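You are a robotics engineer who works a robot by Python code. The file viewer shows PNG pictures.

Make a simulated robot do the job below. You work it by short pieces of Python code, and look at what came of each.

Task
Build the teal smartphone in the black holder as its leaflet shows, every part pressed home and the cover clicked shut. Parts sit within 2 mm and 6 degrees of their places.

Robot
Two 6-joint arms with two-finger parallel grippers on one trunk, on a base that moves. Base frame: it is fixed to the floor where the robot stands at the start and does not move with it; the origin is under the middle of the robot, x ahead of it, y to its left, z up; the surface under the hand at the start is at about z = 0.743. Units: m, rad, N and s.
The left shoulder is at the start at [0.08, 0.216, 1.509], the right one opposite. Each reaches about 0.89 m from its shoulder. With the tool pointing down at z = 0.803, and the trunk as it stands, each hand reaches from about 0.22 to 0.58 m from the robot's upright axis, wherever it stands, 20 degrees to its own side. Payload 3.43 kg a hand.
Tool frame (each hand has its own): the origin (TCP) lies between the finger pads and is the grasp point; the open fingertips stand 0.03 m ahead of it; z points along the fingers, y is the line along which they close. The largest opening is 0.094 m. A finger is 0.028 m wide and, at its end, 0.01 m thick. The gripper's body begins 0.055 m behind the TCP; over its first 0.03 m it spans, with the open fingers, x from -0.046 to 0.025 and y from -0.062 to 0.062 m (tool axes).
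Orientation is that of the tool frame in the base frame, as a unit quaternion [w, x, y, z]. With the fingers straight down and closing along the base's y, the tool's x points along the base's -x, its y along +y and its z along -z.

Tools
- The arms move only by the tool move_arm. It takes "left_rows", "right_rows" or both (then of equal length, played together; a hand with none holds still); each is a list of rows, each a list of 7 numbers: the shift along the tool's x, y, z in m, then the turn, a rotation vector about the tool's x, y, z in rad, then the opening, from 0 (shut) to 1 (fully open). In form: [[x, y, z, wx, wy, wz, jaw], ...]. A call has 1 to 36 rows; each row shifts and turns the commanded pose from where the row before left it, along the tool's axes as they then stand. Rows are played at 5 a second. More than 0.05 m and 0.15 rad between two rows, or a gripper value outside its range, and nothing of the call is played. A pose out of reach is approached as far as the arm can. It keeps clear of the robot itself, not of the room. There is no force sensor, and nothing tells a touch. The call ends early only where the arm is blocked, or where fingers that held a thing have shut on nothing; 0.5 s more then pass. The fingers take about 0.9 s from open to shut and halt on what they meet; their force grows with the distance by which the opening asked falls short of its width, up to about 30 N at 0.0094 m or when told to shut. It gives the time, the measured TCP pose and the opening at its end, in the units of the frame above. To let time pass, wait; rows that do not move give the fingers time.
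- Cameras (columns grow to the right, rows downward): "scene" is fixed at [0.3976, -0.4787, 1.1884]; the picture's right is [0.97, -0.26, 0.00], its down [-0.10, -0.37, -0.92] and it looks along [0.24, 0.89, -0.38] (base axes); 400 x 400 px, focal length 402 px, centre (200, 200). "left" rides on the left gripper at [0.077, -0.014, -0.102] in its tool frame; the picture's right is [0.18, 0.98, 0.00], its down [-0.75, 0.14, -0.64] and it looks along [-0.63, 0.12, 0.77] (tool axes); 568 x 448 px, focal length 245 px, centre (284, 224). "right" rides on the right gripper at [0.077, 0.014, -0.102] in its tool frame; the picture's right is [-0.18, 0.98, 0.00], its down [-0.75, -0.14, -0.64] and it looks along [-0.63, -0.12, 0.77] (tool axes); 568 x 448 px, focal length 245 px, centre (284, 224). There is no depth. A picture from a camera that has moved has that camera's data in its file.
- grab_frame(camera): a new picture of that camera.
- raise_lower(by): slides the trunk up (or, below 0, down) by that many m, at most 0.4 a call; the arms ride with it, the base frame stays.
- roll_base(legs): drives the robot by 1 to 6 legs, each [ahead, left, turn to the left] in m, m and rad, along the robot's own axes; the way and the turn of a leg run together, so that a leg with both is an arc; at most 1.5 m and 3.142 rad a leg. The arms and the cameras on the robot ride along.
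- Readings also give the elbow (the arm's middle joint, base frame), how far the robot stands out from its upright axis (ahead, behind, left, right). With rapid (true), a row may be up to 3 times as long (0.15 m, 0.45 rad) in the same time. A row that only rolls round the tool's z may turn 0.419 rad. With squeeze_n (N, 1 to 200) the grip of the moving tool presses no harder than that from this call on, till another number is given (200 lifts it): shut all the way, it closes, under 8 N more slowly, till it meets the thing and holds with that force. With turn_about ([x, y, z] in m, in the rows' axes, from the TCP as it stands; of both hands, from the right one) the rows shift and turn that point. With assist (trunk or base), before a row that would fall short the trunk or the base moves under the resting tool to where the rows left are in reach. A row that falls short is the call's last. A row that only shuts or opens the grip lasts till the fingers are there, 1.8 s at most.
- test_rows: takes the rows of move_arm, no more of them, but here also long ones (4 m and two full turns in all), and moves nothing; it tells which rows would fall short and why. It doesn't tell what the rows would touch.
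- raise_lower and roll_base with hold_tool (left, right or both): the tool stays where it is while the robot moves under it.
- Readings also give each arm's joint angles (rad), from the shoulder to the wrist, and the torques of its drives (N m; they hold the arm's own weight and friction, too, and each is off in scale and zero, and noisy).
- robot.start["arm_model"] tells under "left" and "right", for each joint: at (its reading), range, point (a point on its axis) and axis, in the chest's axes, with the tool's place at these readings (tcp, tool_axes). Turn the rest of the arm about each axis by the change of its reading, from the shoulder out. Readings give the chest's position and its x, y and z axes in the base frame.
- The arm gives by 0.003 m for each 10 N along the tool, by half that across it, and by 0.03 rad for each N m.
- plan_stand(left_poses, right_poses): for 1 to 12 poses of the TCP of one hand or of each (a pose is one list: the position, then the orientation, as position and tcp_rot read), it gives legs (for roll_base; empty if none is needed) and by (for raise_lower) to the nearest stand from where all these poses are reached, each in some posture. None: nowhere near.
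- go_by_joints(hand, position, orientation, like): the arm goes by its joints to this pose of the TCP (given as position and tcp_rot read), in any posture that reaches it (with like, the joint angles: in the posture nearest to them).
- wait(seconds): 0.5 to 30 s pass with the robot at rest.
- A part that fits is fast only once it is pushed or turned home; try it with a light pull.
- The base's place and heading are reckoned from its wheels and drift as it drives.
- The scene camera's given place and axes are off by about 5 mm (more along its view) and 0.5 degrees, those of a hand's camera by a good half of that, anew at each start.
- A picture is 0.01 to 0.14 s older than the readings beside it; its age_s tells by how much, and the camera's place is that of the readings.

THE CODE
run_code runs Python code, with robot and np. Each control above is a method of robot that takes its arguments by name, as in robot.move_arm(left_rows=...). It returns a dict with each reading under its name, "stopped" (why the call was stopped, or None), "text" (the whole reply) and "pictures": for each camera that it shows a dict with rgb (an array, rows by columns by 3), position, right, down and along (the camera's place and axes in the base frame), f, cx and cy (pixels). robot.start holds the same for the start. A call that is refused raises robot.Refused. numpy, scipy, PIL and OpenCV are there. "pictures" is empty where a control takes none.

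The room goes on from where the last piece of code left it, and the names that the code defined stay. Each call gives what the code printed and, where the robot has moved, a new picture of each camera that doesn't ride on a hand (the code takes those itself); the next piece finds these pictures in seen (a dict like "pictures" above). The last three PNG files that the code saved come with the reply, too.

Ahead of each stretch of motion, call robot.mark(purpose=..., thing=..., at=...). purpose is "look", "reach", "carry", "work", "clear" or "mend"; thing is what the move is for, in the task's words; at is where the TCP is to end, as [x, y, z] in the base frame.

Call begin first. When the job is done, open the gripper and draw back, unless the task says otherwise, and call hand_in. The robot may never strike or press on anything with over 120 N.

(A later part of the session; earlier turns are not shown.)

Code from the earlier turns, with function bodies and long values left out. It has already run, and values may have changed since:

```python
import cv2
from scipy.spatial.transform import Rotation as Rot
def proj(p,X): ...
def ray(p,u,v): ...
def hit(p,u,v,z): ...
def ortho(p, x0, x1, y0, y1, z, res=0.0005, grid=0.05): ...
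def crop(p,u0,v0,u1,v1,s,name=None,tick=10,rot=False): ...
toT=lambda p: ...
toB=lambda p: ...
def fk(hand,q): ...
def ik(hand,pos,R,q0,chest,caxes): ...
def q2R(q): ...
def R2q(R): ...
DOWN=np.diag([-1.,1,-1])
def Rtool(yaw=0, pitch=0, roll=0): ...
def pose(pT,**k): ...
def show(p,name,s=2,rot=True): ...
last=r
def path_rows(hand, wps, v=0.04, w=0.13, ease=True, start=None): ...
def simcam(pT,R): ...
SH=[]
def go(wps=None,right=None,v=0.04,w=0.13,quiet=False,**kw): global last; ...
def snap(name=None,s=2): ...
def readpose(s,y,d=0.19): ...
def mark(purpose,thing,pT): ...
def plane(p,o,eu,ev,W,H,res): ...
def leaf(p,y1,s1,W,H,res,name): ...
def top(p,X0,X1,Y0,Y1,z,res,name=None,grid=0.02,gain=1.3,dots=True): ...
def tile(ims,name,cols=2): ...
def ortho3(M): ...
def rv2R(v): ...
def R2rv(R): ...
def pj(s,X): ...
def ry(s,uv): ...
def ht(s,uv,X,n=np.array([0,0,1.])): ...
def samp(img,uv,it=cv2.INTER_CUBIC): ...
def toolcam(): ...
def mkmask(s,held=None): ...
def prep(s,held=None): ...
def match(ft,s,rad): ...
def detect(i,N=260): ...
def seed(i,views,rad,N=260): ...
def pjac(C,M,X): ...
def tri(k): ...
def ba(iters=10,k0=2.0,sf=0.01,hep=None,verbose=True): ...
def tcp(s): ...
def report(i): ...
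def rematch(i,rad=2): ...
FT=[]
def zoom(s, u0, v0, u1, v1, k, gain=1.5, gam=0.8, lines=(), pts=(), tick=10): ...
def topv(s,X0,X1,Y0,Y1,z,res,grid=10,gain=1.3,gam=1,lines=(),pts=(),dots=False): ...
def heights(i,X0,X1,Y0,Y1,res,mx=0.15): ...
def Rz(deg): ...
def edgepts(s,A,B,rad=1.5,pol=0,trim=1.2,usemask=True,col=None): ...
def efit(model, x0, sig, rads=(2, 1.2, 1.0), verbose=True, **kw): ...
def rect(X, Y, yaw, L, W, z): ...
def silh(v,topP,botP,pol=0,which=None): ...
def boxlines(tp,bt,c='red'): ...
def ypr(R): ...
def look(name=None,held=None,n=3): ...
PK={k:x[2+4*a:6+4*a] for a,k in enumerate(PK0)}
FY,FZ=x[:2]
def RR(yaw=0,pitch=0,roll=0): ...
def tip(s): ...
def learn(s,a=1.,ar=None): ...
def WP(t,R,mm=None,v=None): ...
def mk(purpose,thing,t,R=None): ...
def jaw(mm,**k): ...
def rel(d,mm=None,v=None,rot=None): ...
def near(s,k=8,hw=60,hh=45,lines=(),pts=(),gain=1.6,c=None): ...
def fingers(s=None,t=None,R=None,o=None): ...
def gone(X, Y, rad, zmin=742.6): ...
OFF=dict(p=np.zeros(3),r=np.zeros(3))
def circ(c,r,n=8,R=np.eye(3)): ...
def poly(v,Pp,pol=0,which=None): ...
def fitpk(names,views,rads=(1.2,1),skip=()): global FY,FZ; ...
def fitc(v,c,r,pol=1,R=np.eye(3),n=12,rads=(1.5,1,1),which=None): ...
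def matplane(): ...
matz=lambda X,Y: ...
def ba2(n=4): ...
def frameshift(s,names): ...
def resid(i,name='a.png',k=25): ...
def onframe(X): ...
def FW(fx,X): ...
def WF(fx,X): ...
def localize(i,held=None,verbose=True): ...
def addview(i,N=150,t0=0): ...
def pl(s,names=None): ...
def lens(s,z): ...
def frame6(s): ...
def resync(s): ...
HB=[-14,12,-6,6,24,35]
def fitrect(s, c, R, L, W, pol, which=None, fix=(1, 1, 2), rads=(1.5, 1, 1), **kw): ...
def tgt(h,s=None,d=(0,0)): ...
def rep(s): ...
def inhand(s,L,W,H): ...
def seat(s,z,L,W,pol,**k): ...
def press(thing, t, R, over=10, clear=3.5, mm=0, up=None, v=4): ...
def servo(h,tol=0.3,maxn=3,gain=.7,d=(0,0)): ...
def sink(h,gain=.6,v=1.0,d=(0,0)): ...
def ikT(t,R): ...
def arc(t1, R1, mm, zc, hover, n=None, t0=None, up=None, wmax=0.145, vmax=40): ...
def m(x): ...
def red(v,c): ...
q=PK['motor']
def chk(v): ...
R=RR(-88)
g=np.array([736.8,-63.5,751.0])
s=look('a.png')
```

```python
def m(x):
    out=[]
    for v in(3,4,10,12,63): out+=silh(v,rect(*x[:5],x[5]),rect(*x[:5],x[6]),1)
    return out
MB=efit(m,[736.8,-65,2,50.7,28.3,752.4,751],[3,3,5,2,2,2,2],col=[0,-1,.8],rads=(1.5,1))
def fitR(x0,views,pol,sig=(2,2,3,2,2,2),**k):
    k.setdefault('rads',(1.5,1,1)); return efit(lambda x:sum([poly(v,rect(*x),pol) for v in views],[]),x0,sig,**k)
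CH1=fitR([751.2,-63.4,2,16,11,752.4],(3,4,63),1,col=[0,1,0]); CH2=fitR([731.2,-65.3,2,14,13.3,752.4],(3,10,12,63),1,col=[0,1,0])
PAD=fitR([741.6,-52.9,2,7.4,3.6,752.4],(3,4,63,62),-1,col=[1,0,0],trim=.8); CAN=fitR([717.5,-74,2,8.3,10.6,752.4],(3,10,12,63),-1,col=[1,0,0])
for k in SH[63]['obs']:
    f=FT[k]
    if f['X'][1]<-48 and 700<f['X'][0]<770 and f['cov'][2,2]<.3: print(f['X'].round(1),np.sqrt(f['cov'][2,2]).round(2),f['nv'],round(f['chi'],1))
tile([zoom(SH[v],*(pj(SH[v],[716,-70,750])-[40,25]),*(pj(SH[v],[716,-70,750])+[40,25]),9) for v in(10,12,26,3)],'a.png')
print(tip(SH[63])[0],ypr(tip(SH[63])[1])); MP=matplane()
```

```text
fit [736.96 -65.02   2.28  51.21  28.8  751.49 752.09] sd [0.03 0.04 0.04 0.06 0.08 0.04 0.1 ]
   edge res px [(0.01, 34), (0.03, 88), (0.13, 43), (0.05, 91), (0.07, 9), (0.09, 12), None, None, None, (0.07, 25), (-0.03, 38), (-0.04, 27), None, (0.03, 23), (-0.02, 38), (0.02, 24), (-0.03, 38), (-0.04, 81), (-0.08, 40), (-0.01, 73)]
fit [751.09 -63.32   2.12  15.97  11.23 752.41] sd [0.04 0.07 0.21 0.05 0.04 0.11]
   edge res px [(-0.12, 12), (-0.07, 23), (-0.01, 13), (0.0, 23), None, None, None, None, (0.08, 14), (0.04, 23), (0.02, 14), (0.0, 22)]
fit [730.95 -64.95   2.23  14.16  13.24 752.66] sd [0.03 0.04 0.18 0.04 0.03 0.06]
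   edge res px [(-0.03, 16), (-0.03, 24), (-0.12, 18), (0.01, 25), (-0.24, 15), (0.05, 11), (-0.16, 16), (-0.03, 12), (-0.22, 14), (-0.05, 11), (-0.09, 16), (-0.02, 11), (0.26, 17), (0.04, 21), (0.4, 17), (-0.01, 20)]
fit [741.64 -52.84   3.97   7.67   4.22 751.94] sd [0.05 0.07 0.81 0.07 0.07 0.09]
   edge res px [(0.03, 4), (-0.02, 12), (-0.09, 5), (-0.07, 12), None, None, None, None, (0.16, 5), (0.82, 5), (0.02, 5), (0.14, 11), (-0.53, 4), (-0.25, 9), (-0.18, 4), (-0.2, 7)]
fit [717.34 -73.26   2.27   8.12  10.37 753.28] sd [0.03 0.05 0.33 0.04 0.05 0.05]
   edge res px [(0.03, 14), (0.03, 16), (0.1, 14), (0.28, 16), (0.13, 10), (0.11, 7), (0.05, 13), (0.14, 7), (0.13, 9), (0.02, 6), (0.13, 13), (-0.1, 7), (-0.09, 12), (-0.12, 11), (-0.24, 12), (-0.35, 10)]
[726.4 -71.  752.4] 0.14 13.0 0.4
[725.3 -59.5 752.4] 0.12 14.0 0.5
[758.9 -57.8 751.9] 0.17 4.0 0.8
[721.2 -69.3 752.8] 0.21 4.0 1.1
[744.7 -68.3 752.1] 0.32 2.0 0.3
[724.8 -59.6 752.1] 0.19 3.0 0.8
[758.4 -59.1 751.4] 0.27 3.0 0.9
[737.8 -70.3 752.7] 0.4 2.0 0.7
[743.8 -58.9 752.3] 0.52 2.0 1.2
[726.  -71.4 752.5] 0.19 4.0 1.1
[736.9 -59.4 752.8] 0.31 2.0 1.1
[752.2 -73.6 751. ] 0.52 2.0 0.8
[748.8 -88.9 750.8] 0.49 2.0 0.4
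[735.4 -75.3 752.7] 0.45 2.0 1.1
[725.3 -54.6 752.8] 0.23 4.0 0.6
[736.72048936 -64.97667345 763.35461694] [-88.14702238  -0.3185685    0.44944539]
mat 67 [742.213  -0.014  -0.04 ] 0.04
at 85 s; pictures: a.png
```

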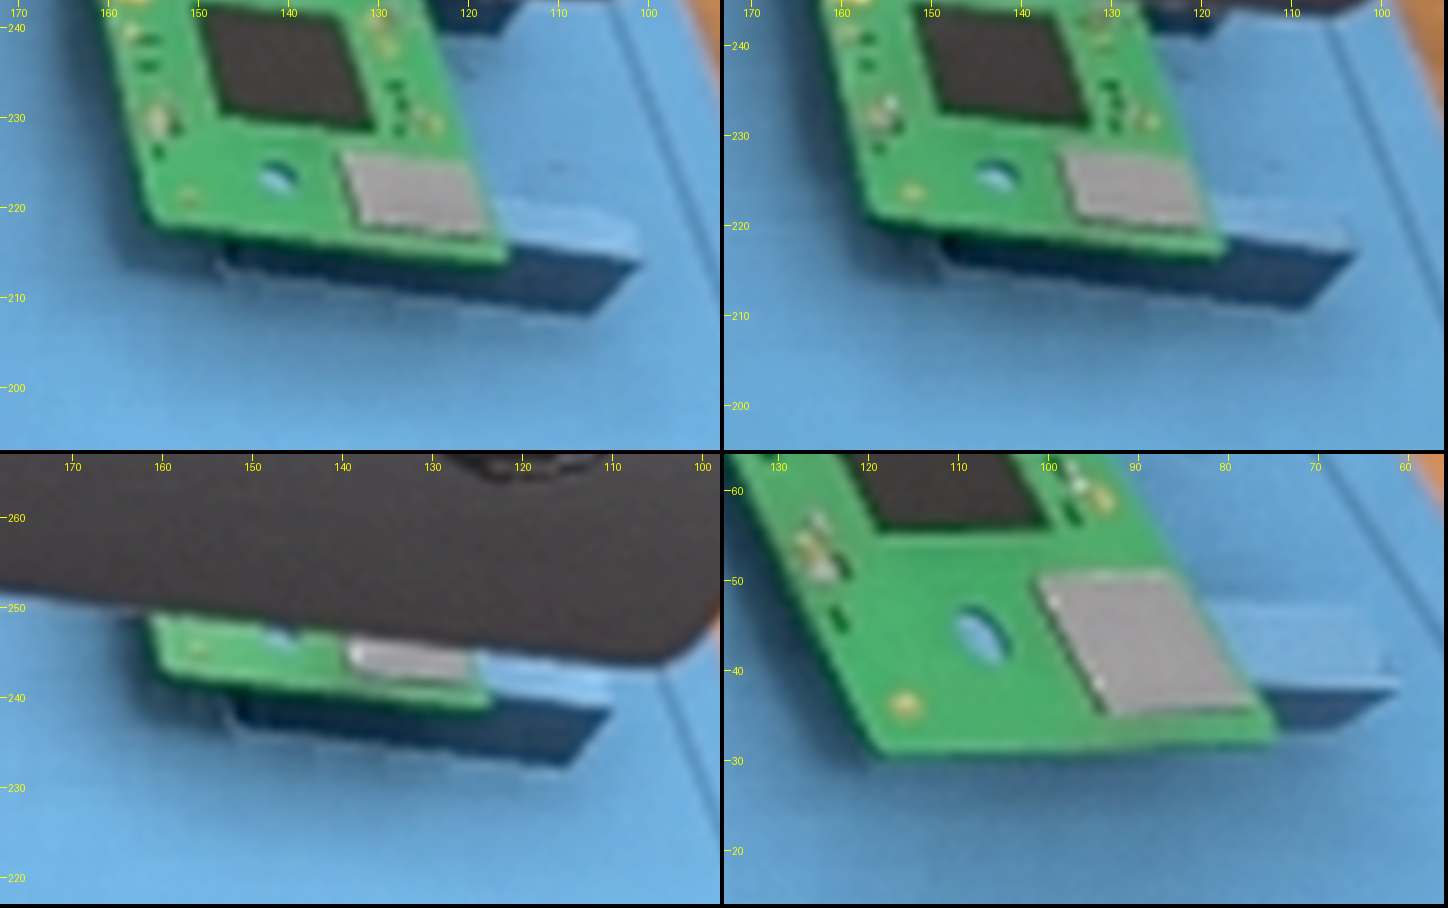

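```python
def m(x):
    out=[]
    for v in(3,10,12,26):
        out+=[(v,[x[0],-81,x[1]],[x[0]+.1,-91,x[1]],-1),(v,[x[0],-86,matz(715,-85)],[x[0]+.1,-91,matz(715,-85)],1)]
    return out
efit(m,[715.5,750.5],[2,2],rads=(1.5,1))
def fitpk2(pairs):
    names=sorted({k for k,v in pairs})
    def m(x):
        out=[]
        for k,v in pairs:
            a=names.index(k); q=x[2+4*a:6+4*a]; out+=poly(v,FW(SH[v]['fx'],rect(q[0],q[1],x[0],q[2],q[3],x[1])),1)
        return out
    x0=np.r_[FY,FZ,np.concatenate([PK[k] for k in names])]
    x=efit(m,x0,[1,1]+[2]*(4*len(names)),rads=(1.2,1),verbose=False); print(names,(x-x0).round(2)); return x
x=fitpk2([(k,v) for k in PK for v in(4,5,10,12) if not(k=='rear' and v>5)])
for v in(4,5,10,12,26,51,56,62):
    if v>12: 
        old=dict(SH[v]['obs']); C=SH[v]['C'].copy(); localize(v,SH[v]['held'],False); print((SH[v]['C']-C).round(2),end=' ')
    print(v,SH[v]['fx'].round(2),frameshift(SH[v],['batt']).round(2))
pins=[(652.2,45.6),(618.9,56.9),(628.7,136.5),(615.7,144.3)]
ims=[]
for (X,Y),vs in zip(pins,[(4,51,56,62,23),(4,5,10,56,62),(4,5,10,51,62),(4,6,10,51,62)]):
    for v in vs:
        c=FW(SH[v]['fx'],[X,Y,FZ]); l=[(circ(c,1.3,16),'lime'),(circ(c+[0,0,3.3],1.3,16),'red')]
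        ims.append(topv(v,c[0]-5,c[0]+6,c[1]-7,c[1]+7,FZ,0.047,2,lines=l,gain=1.8))
tile(ims,'a.png',5)
```

```text
fit [715.42 750.73] sd [0.04 0.06]
   edge res px [(-0.13, 14), (-0.02, 4), (0.08, 12), (0.07, 5), (0.06, 12), (0.2, 5), (-0.09, 11), (-0.0, 4)]
['batt', 'ear', 'front', 'motor', 'rear'] [-0.02  0.02 -0.03 -0.01 -0.02 -0.02 -0.01  0.02  0.04  0.04 -0.01 -0.02  0.02 -0.02 -0.02 -0.02 -0.01 -0.01 -0.02  0.01 -0.   -0.01]
4 [0. 0. 0.] [0.03 0.04 0.06]
5 [0. 0. 0.] [ 0.01 -0.05  0.02]
10 [0. 0. 0.] [-0.05 -0.01 -0.01]
12 [0. 0. 0.] [-0.08 -0.01 -0.09]
[-0.01  0.01  0.01] 26 [-0.15 -0.23  0.1 ] [-0.13 -0.25  0.1 ]
[-0.01 -0.01 -0.  ] 51 [0.12 0.37 0.05] [ 0.08  0.43 -0.01]
[0.01 0.01 0.01] 56 [ 0.09  0.26 -0.01] [ 0.07  0.22 -0.06]
[ 0.08 -0.04  0.06] 62 [ 0.42  0.23 -0.03] [0.43 0.25 0.03]
at 85 s; pictures: a.png
```

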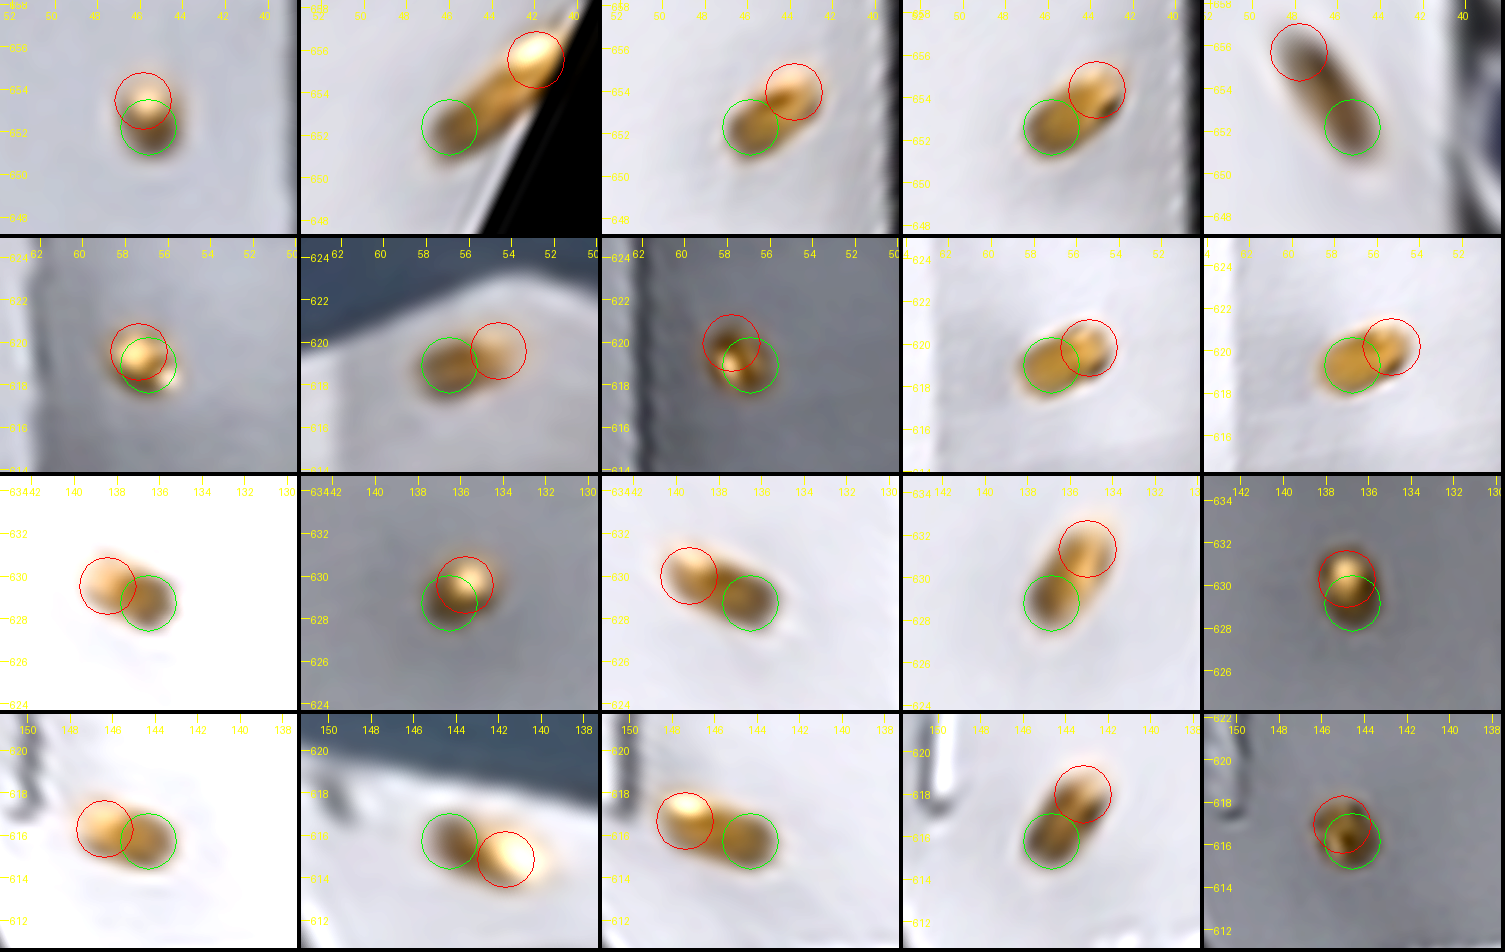

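```python
src5=r'''
def fitpart(views,segs,c,R,sig=(1.5,1.5,1e-3,1e-3,1e-3,3),rads=(1.5,1,1),verbose=False,**kw):
    views=views if isinstance(views,(list,tuple)) else [views]
    def pose(x): return c+R@x[:3],R@rv2R(np.radians(x[3:]))
    def m(x):
        cc,Rr=pose(x); return [(v,Rr@A+cc,Rr@B+cc,pol) for v in views for _,A,B,pol in segs]
    kw.setdefault('usemask',False)
    x=efit(m,np.zeros(6),sig,rads=rads,verbose=verbose,**kw); return (*pose(x),x)
def seglines(segs,c,R,col='cyan'): return [(np.array([R@A+c,R@B+c]),col) for _,A,B,_ in segs]
def hold(s):
    t,R=tip(s); return t+R@GP['c'],R@GP['R']
def setgrip(s,c,Rp):
    t,R=tip(s); GP['c']=R.T@(c-t); GP['R']=R.T@Rp; print('  grip',GP['c'].round(2),Rot.from_matrix(DOWN@GP['R']).as_euler('ZYX',degrees=True).round(2))
def goal(h,s=None,d=(0,0)):
    fx=(s or SH[-1])['fx']; c=FW(fx,PLACE+[d[0],d[1],h]); Rp=Rz(FY+fx[2]); R=Rp@GP['R'].T
    return c-R@GP['c'],R
def err(s,pr=True):
    c,Rp=hold(s); e=WF(s['fx'],c)-PLACE; r=np.degrees(R2rv(Rp@Rz(FY+s['fx'][2]).T))
    if pr: print('  part - place',e.round(2),'rot',r.round(2))
    return e,r
def step(h,gain=.75,v=1.5,d=(0,0),rg=.8):
    s=SH[-1]; e,r=err(s,False); e=e-[d[0],d[1],0]; rot=-rg*r*(np.abs(r)>0.3)
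    t,R=tip(s); l=R@GP['c']; comp=l-rv2R(np.radians(rot))@l
    go([rel(np.array([-gain*e[0],-gain*e[1],h-e[2]])+comp,None,v,rot)],quiet=True); s=look(held=HB); err(s); print('  open',last['left_opening'],last['stopped'],last['left_joint torques'])
    if last['stopped']: resync(s)
    return s
'''
exec(src5); open('vis5.py','w').write(src5); GP={}
MBc=np.array([736.95,-64.9,750.7]); MBR=Rz(2.25)
loc=lambda Pp,c,R:(Pp-c)@R
SEG_MB=poly(0,loc(rect(*CH1),MBc,MBR),1)+poly(0,loc(rect(*CH2),MBc,MBR),1)+poly(0,loc(rect(*CAN),MBc,MBR),-1)
R=RR(2.25-90); g=MBc+[0,1.5,-0.35]
learn(SH[63]); go([WP(g+[0,0,3],R,57,10),WP(g,R,57,1.5)])
s=look()
if abs(tip(s)[0][2]-g[2])>0.45: go([rel([0,0,.8*(g[2]-tip(s)[0][2])])],quiet=True); s=look()
jaw(0,squeeze_n=7); HB=[-18,16,-27,27,26,31]; s2=look(held=HB)
for v in(SH[63],s,s2):
    c,Rp,x=fitpart(v,SEG_MB,MBc,MBR,col=[.3,1,0]); print(x.round(2))
setgrip(s2,c,Rp)
tile([near(v,6,62,40,lines=seglines(SEG_MB,c,Rp),gain=2) for v in(s,s2)],'a.png')
```

```text
left t 86.4 n 4 T [ 0.738  -0.062   0.7805] err mm [ 0.9 -0.1  1.5] deg [ 0.11 -0.32  0.1 ] open 0.0569  
shot 64
  tip [737.31 -62.99 750.77] sd [0.02 0.01 0.04] ypr [-87.64   0.11   0.14] | -cmd [ 0.28 -1.07  1.57] -read [ 1.6 -1.4  0.2] | n 70 0 e 0.76 fx [ 0.38  0.26 -0.05]
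left t 87.4 n 1 T [ 0.7396 -0.0619  0.7813] err mm [ 2.4 -0.1  2.3] deg [ 0.11 -0.32  0.1 ] open 0.0505  
shot 65
  tip [737.9  -63.14 750.4 ] sd [0.03 0.03 0.06] ypr [-87.66   0.13   0.06] | -cmd [ 0.87 -1.22  1.2 ] -read [ 0.8 -2.5 -0.4] | n 21 0 e 1.01 fx [ 0.38  0.26 -0.05]
[-0.02 -0.03 -0.   -0.    0.    0.07]
[ 0.02  0.   -0.   -0.    0.    0.04]
[ 1.16 -0.76  0.   -0.   -0.   -1.52]
  grip [-2.48  0.14 -0.3 ] [88.39  0.06  0.13]
at 87 s; pictures: scene, a.png
```

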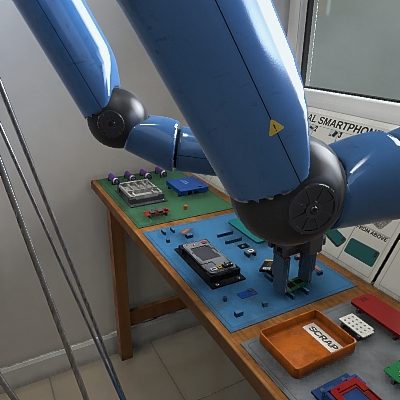

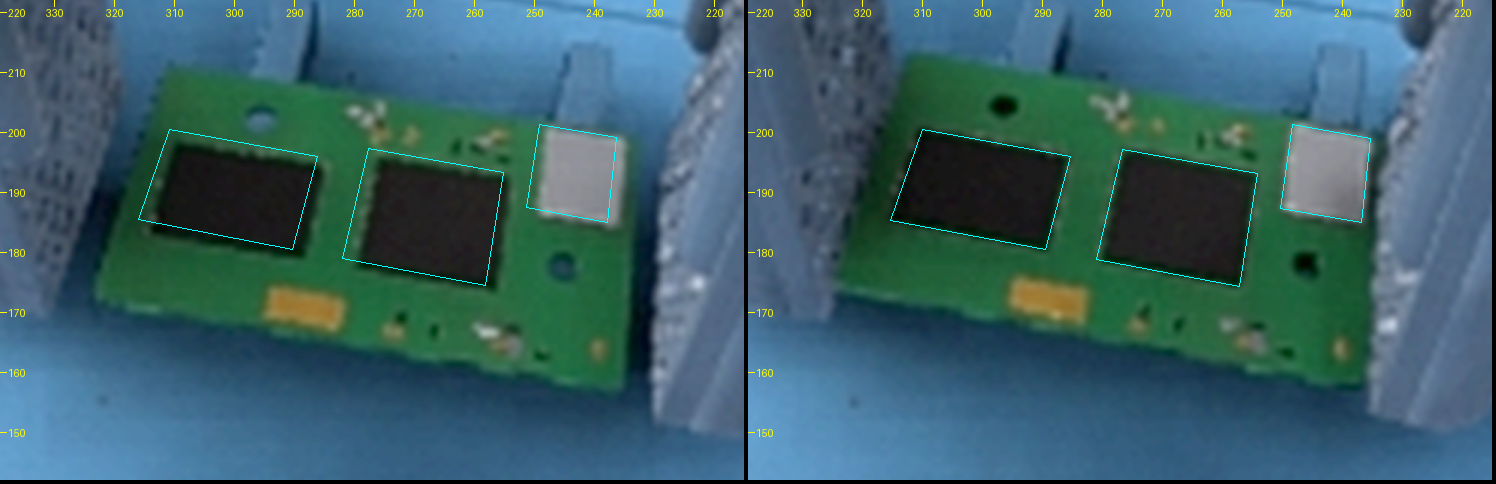

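```python
src6=r'''
def texmodel(s,c,R,pts):
    return dict(pts=pts,val=samp(s['im'],pj(s,pts@R.T+c)))
def grid(x0,x1,y0,y1,z,st=0.4):
    X,Y=np.meshgrid(np.arange(x0,x1,st),np.arange(y0,y1,st)); return np.stack([X,Y,np.full_like(X,z)],-1)
def dense(s,tm,c,R,sig=(3,3,3,8,8,8),mask=None,hp=8):
    pts=tm['pts']; w=np.ones(pts.shape[:2],np.float32) if mask is None else mask.astype(np.float32)
    def nrm(a):
        a=np.log(np.maximum(a,0)+25.).astype(np.float32); return (a-cv2.GaussianBlur(a*w[...,None],(0,0),hp)/np.maximum(cv2.GaussianBlur(w,(0,0),hp),1e-3)[...,None])*w[...,None]
    T=nrm(tm['val']); sig=np.array(sig,float)
    def pose(x): return c+R@x[:3],R@rv2R(np.radians(x[3:6]))
    x=np.zeros(6)
    for bl in(2.5,1.0,0.01):
        B=lambda a:cv2.GaussianBlur(a,(0,0),bl)
        def I(x): cc,Rr=pose(x); return B(nrm(samp(s['im'],pj(s,pts@Rr.T+cc)))).ravel()
        Tb=B(T).ravel()
        for it in range(8):
            i0=I(x); a=(i0@Tb)/(Tb@Tb); r=a*Tb-i0; h=np.array([.15,.15,.3,.8,.8,.5])
            J=np.stack([(I(x+np.eye(6)[k]*h[k])-I(x-np.eye(6)[k]*h[k]))/(2*h[k]) for k in range(6)],1)
            sc=np.sqrt(np.mean(r**2)); ww=1/(1+(r/(2.5*sc))**2)/(sc**2*30)
            Hh=J.T@(J*ww[:,None])+np.diag(1/sig**2); x=x+np.linalg.solve(Hh,J.T@(r*ww)-x/sig**2)
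    return (*pose(x),x,np.sqrt(np.diag(np.linalg.inv(Hh))),sc/np.sqrt(np.mean(i0**2)))
def relief(pts,rects):
    for Pp in rects:
        lo,hi=Pp[:,:2].min(0)-.6,Pp[:,:2].max(0)+.6; k=((pts[...,:2]>lo)&(pts[...,:2]<hi)).all(-1); pts[k,2]=Pp[0,2]
    return pts
'''
exec(src6); open('vis6.py','w').write(src6)
pts=relief(grid(-24.6,24.8,-15,15,1.3),[loc(rect(*x),MBc,MBR) for x in(CH1,CH2,CAN)])
TM=texmodel(SH[64],MBc,MBR,pts)
for f in FT:
    if abs(f['X'][0]-737)<28 and abs(f['X'][1]+65)<17 and f['X'][2]>749: f['t1']=64
localize(65,HB)
for v in(63,65):
    c,Rp,x,sd,e=dense(SH[v],TM,MBc,MBR); print(v,x.round(2),sd.round(2),e)
setgrip(SH[65],c,Rp)
tile([near(v,12,62,32,gain=2) for v in(SH[64],SH[65])],'a.png',1)
```

```text
tip [737.9  -63.14 750.4 ] sd [0.03 0.03 0.06] ypr [-87.66   0.13   0.06] | -cmd [ 0.87 -1.22  1.2 ] -read [ 0.8 -2.5 -0.4] | n 21 0 e 1.01 fx [ 0.38  0.26 -0.05]
63 [-0.03 -0.04 -0.05  0.64  0.21 -0.12] [0.02 0.08 0.15 0.19 0.22 0.11] 0.29248142
65 [ 1.09 -0.29  0.76 -0.07 -2.77  0.07] [0.02 0.11 0.17 0.22 0.24 0.13] 0.3933398
  grip [-2.01  0.07 -1.05] [89.97 -2.72  0.06]
at 87 s; pictures: a.png
```

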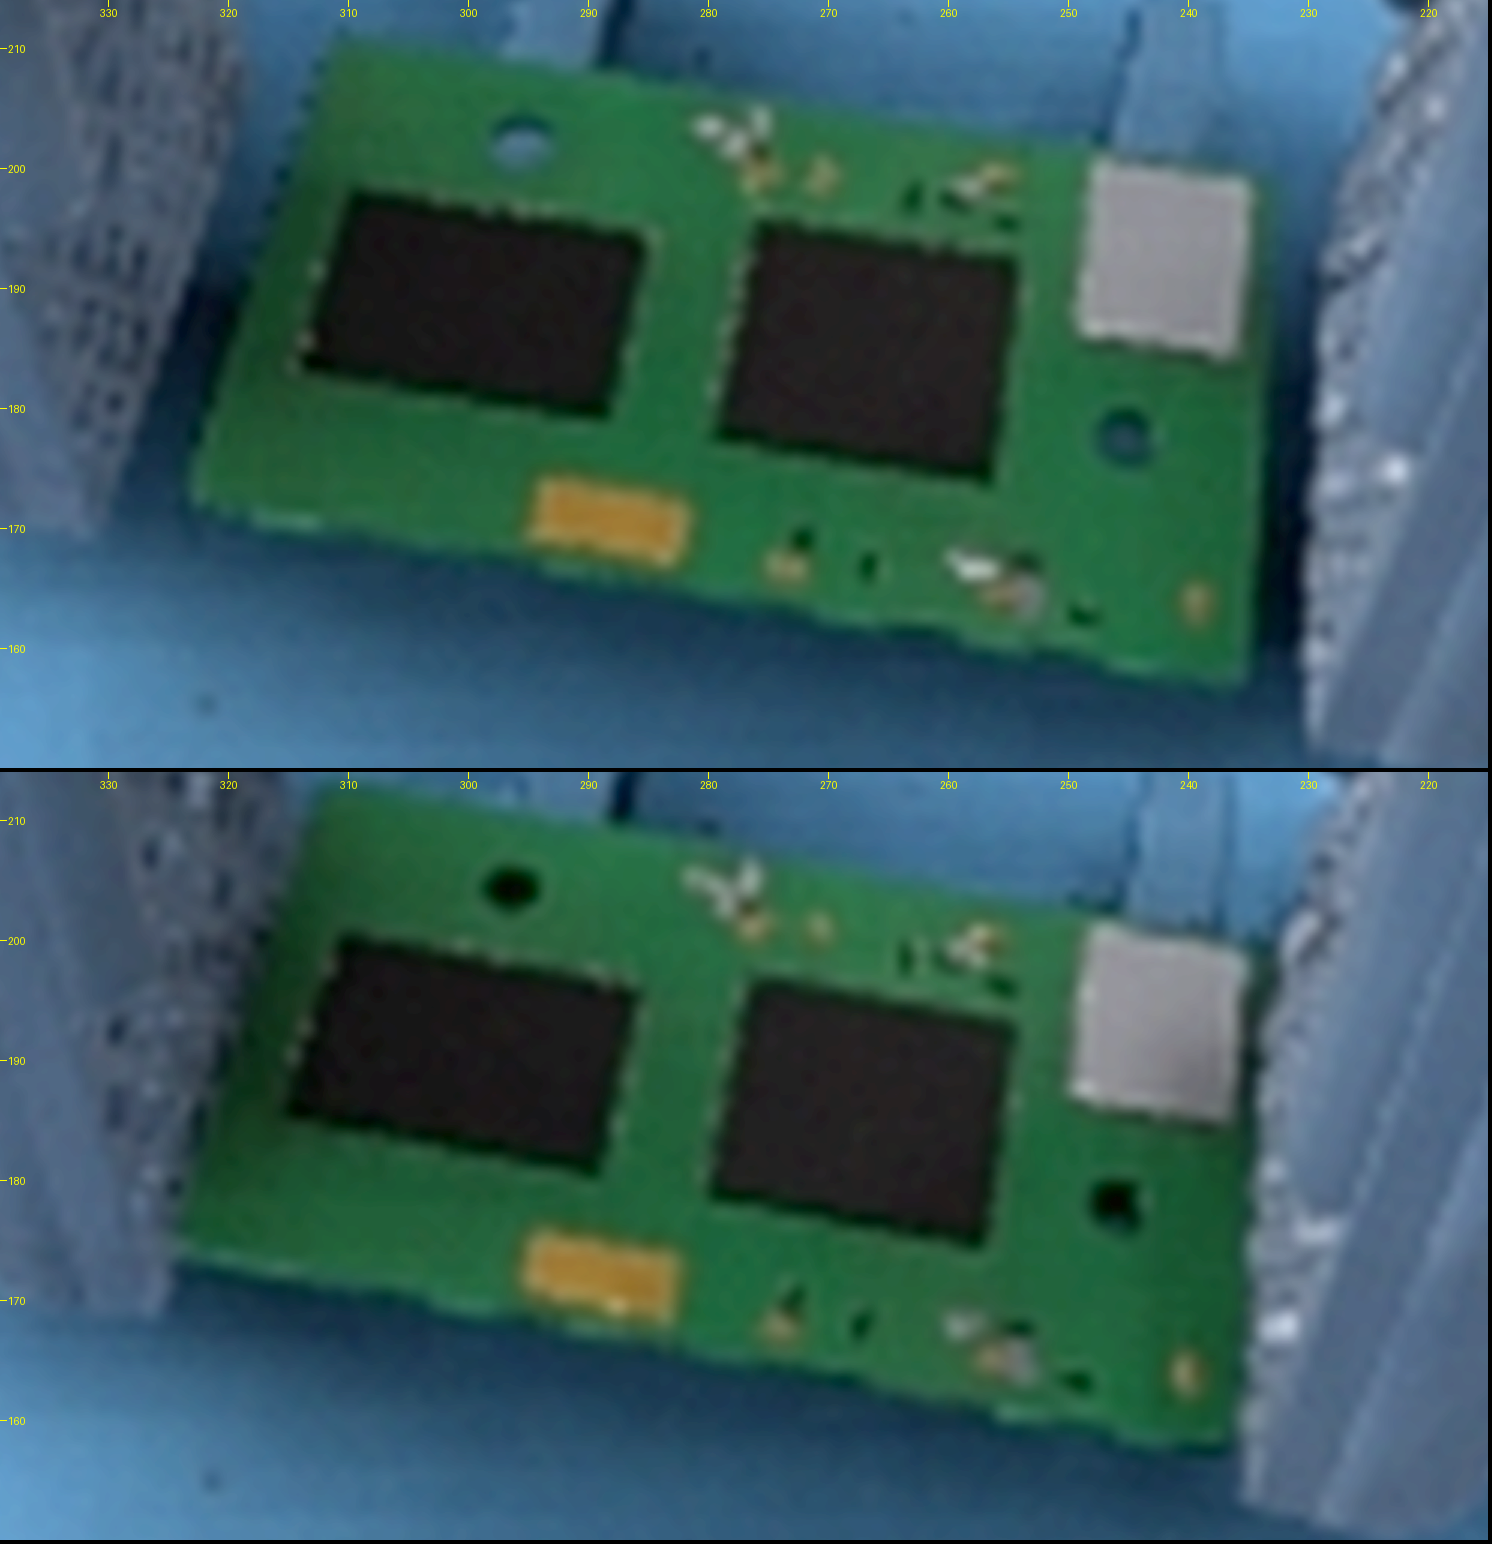

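```python
GPtrue=dict(GP); GPtrue['c']=np.array([-1.89,0.07,-1.25]); GP['c']=GPtrue['c'].copy(); GP['R']=DOWN@Rz(90)
PLACE=np.array([637.88,54.6,FZ]); SH[-1]['fx']=SH[62]['fx']
t,R=goal(0); OFF['p']=np.array([0.4,-0.6,1.2])
mk('carry','main board',t+[0,0,3.3],R)
go(arc(t,R,None,783,8.5,vmax=32),w=0.149)
s=look('a.png',held=HB); err(s); print(frameshift(s,['batt']).round(2))
def chk(v):
    t,R=tip(v); c,Rp,x,sd,e=dense(v,TM,t+R@GPtrue['c'],R@GPtrue['R']); print('  slip',x.round(2),round(float(e),2)); return c,Rp
chk(s)
pinl=lambda s:[(circ(FW(s['fx'],[X,Y,FZ+h]),1.3,16),cc) for X,Y in pins for h,cc in((0,'lime'),(3.3,'red'))]
pins=[(652.15,45.5),(618.85,56.95),(628.7,136.45),(615.7,144.3)]
near(s,10,70,45,lines=pl(s)+pinl(s),gain=1.6).save('b.png')
```

```text
left t 90.1 n 12 T [0.6381 0.0589 0.8013] err mm [0.1 1.4 2.3] deg [-0.2  -0.12  0.11] open 0.0505  
shot 66
  tip [637.06  57.12 770.5 ] sd [0.07 0.04 0.09] ypr [-89.18   0.2   -0.12] | -cmd [-0.73 -0.2   1.34] -read [-0.5 -1.4 -0.3] | n 46 18 e 1.18 fx [ 0.41  0.33 -0.04]
  part - place [-1.12  0.31  8.65] rot [-0.2   0.12  0.15]
[0.45 0.24 0.02]
  slip [-0.02  0.01 -0.28  2.69 -0.12  0.02] 0.53
at 90 s; pictures: scene, a.png, b.png
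```

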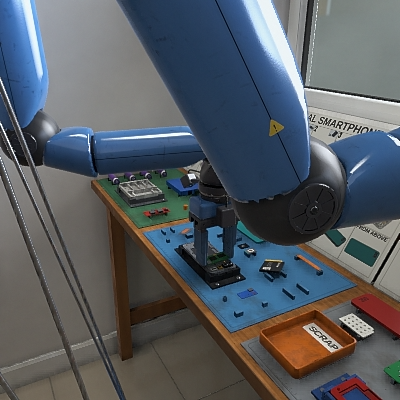

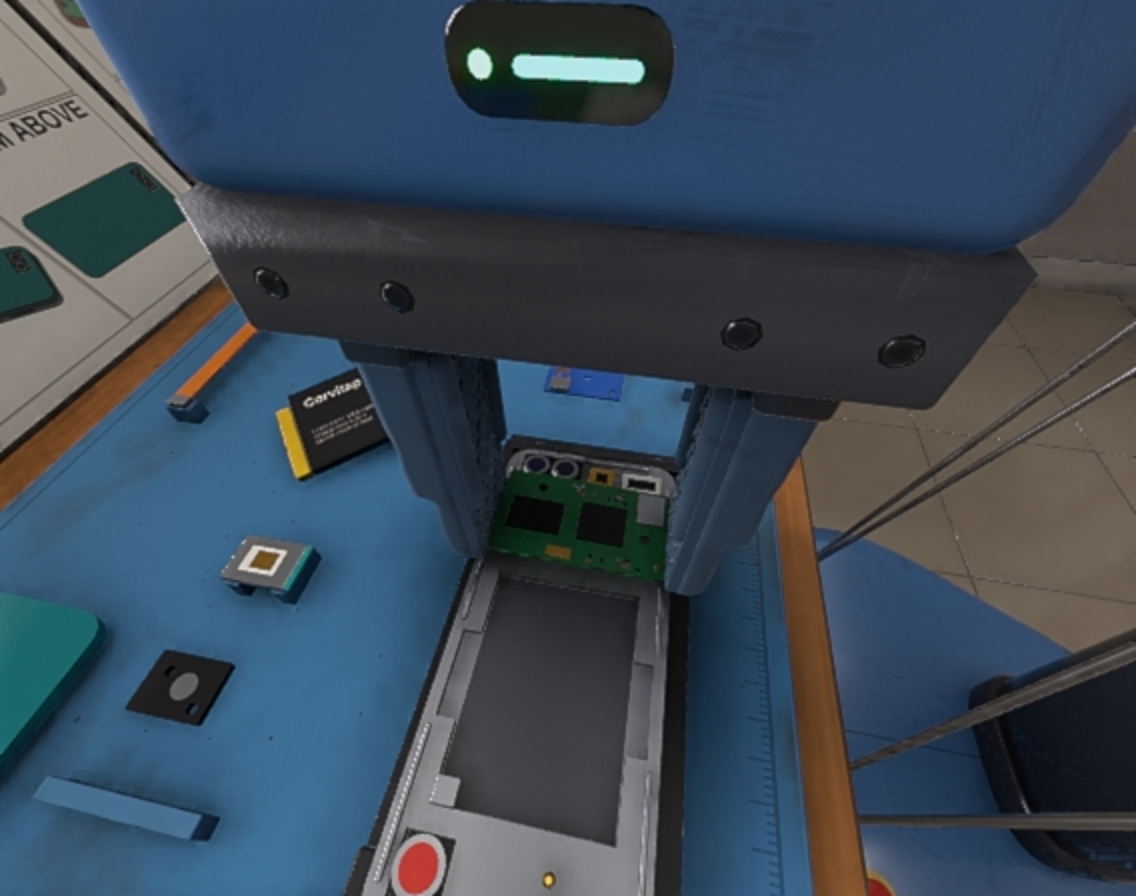

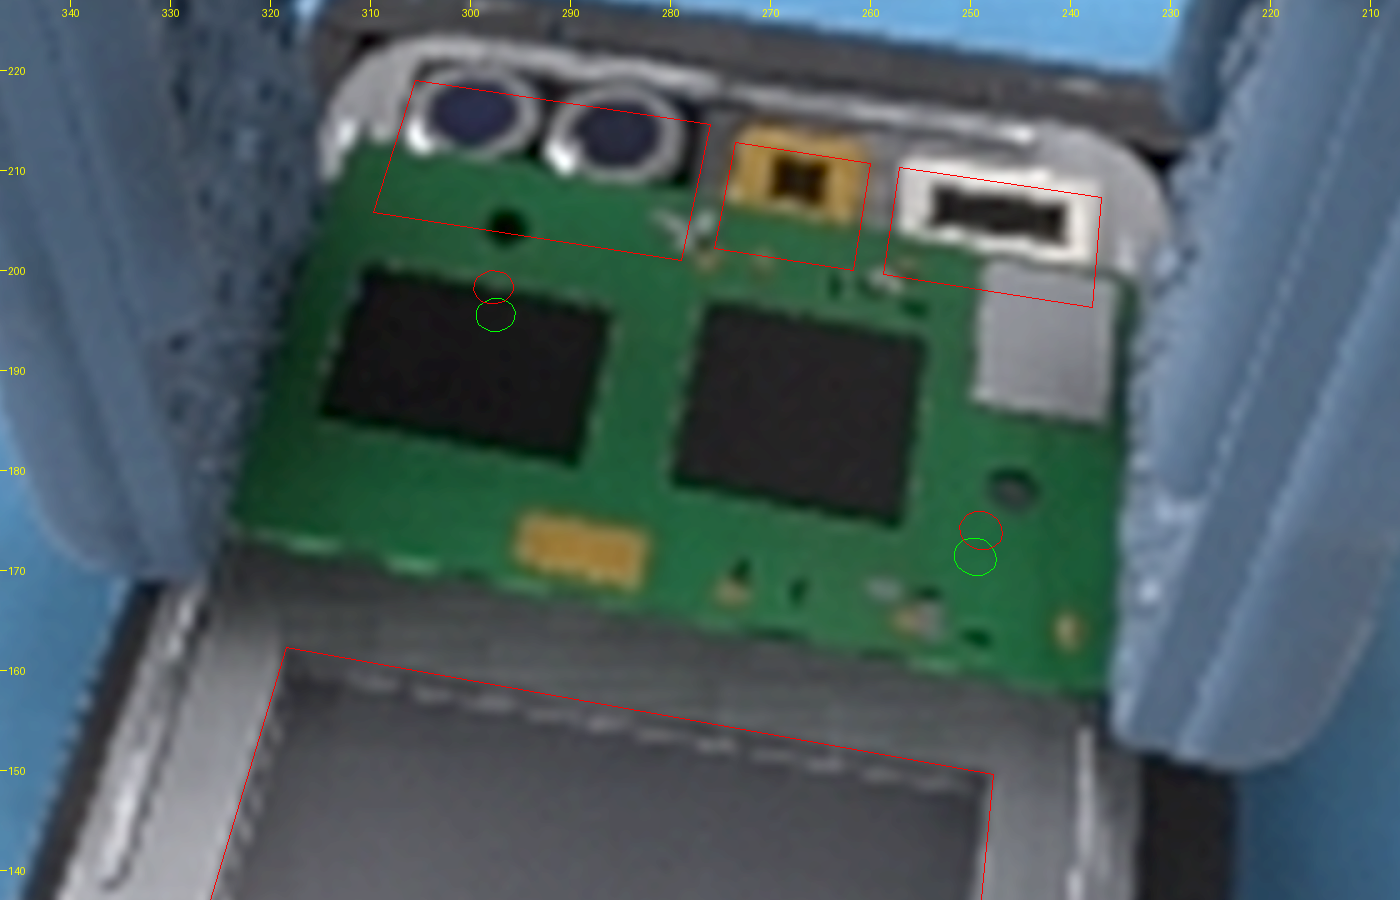

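```python
print(addview(66)); ba2(3)
s=step(6.0,gain=.9)
e,r_=err(s,False)
if np.abs(e[:2]).max()<0.7: s=step(3.3,gain=.6,v=1.0)
tile([near(s,11,66,32,lines=l,gain=1.8) for l in((),pinl(s))],'b.png',1)
```

```text
49
obs 10747 med e 0.65 px 0.113 out 0.02 HE [  75.54  -10.13 -100.3 ] [0.02 0.02 0.02] [-0.1   0.03  0.1 ] f 244.9 0.01
gauge [-0.2  -0.04 -0.14] [ 0.007  0.067 -0.007] 1.0004
shot 67
  tip [638.03  56.44 767.79] sd [0.03 0.02 0.05] ypr [-89.19   0.3   -0.1 ] | -cmd [-0.81 -0.56  1.32] -read [ 0.1 -0.6  0.7] | n 86 17 e 0.74 fx [0.55 0.32 0.04]
  part - place [-0.33 -0.36  5.95] rot [-0.3   0.1   0.06]
  open 0.0505 None [-0.18, 6.65, -0.86, 5.99, 0.28, -0.16, -0.09]
shot 68
  tip [638.42  56.36 765.42] sd [0.03 0.02 0.05] ypr [-89.19   0.31  -0.1 ] | -cmd [-0.62 -0.86  1.6 ] -read [-0.9 -2.1 -0.2] | n 81 14 e 0.73 fx [ 0.46  0.33 -0.06]
  part - place [ 0.21 -0.45  3.58] rot [-0.31  0.1   0.17]
  open 0.0505 None [-0.45, 6.48, -0.79, 5.98, 0.16, -0.19, -0.06]
at 92 s; pictures: scene, b.png
```

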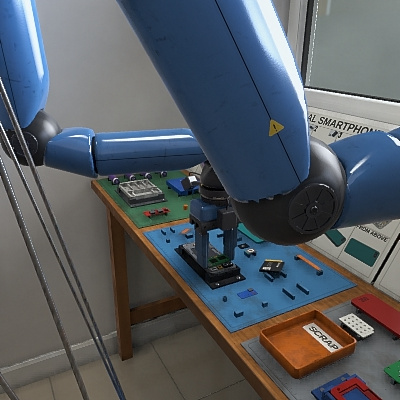

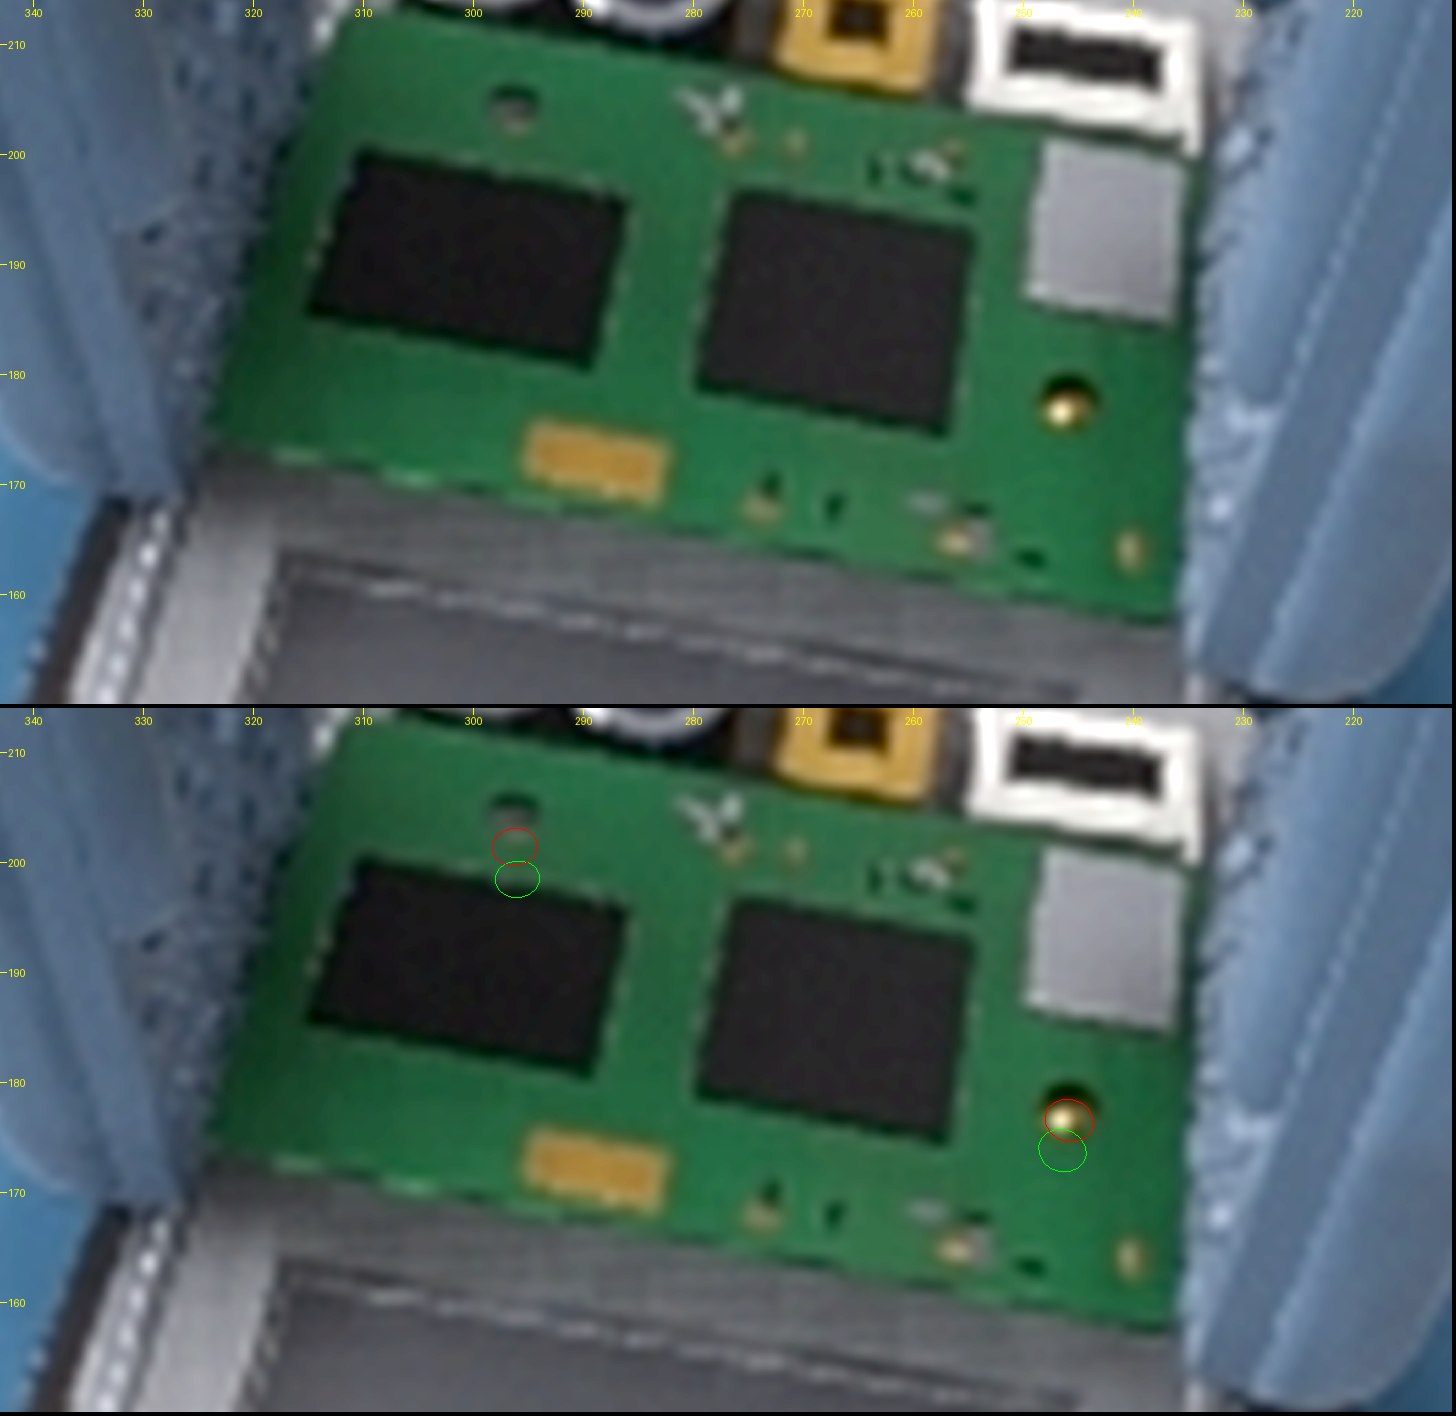

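```python
go([rel([0,0.4,0]),(None,None,56/94)],quiet=True)
s=look(held=HB)
def placed(v,tm=None,**k):
    c,Rp,x,sd,e=dense(v,tm or TM,FW(v['fx'],PLACE),Rz(FY+v['fx'][2]),**k); print('  placed off',x.round(2),'sd',sd.round(2),round(float(e),2)); return x
placed(s); placed(s,sig=(3,3,.01,.01,.01,5))
tile([near(s,11,66,32,lines=l,gain=1.8) for l in((),pinl(s)+seglines(SEG_MB,FW(s['fx'],PLACE),Rz(FY)))],'b.png',1)
```

```text
shot 69
  tip [638.46  57.27 765.65] sd [0.03 0.02 0.05] ypr [-89.16   0.28  -0.11] | -cmd [-0.57 -0.35  1.82] -read [-0.5 -0.8  0.2] | n 80 15 e 0.81 fx [ 0.4   0.29 -0.15]
  placed off [ 0.04 -0.12 -0.32  1.91  0.23  0.3 ] sd [0.03 0.14 0.23 0.28 0.32 0.18] 0.55
  placed off [ 0.04 -0.   -0.    0.    0.    0.45] sd [0.03 0.03 0.01 0.01 0.01 0.1 ] 0.58
at 93 s; pictures: scene, b.png
```

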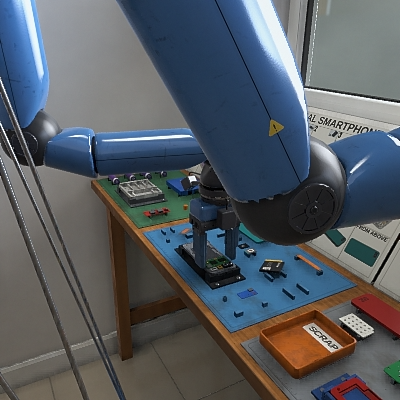

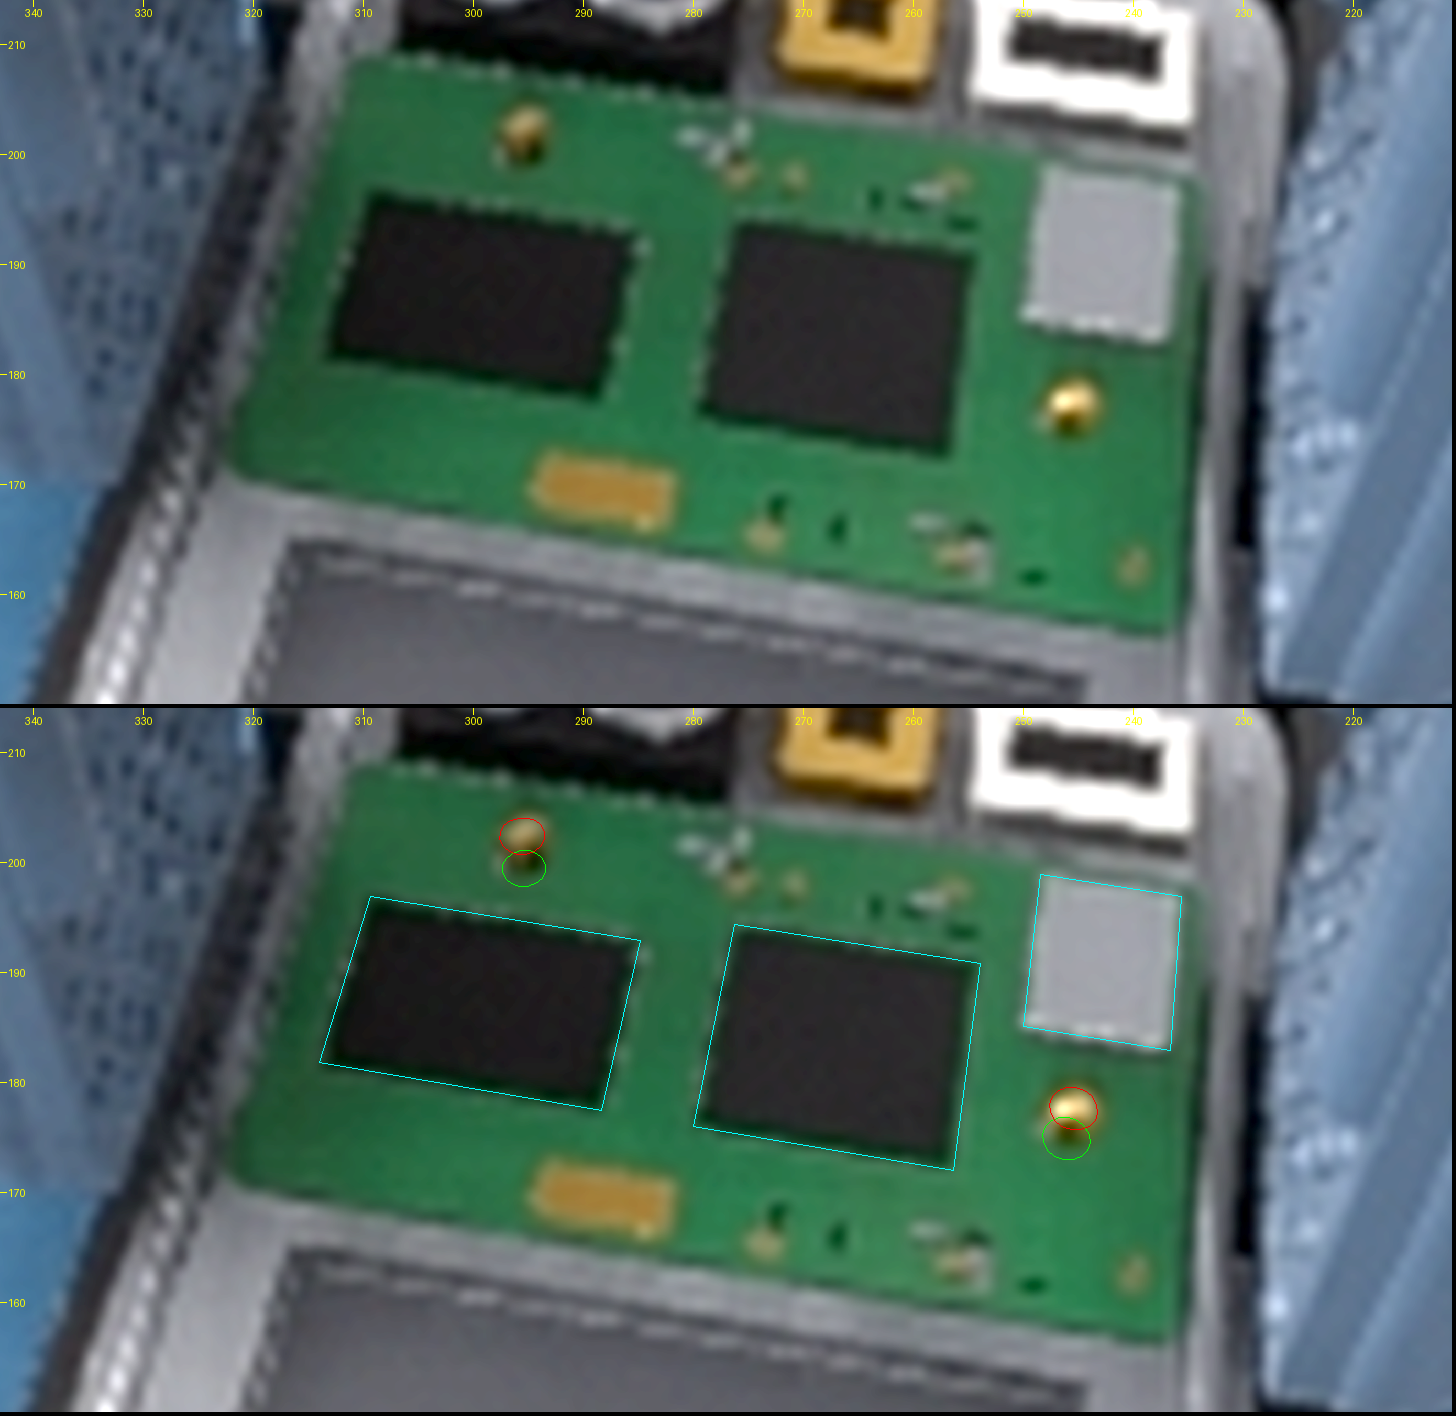

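```python
def hide(X0,X1,Y0,Y1,zmin=757):
    for f in FT:
        if X0<f['X'][0]<X1 and Y0<f['X'][1]<Y1 and f['X'][2]>zmin and 't1' not in f: f['t1']=len(SH)-1
hide(611,664,38,70)
OFF['p']=np.array([-0.6,-0.6,1.4])
s=press('main board',[636.2,56.5,765.1],RR(-89.3),up=6.5,clear=6.5,over=10,v=5)
tile([topv(v,626,676,-55,-23,743.4,0.085,5) for v in(4,10,63,64)],'b.png',4)
```

```text
shot 70
  tip [635.65  56.07 765.62] sd [0.02 0.02 0.04] ypr [-88.87   0.35   0.17] | -cmd [-1.15 -1.03 11.92] -read [-1.9 -0.4  0.7] | n 101 16 e 0.8 fx [0.53 0.27 0.01]
  torque [-0.4 -7.1  0.  -6.   0.3  0.9 -0. ] None 0.0342
at 94 s; pictures: scene, b.png
```

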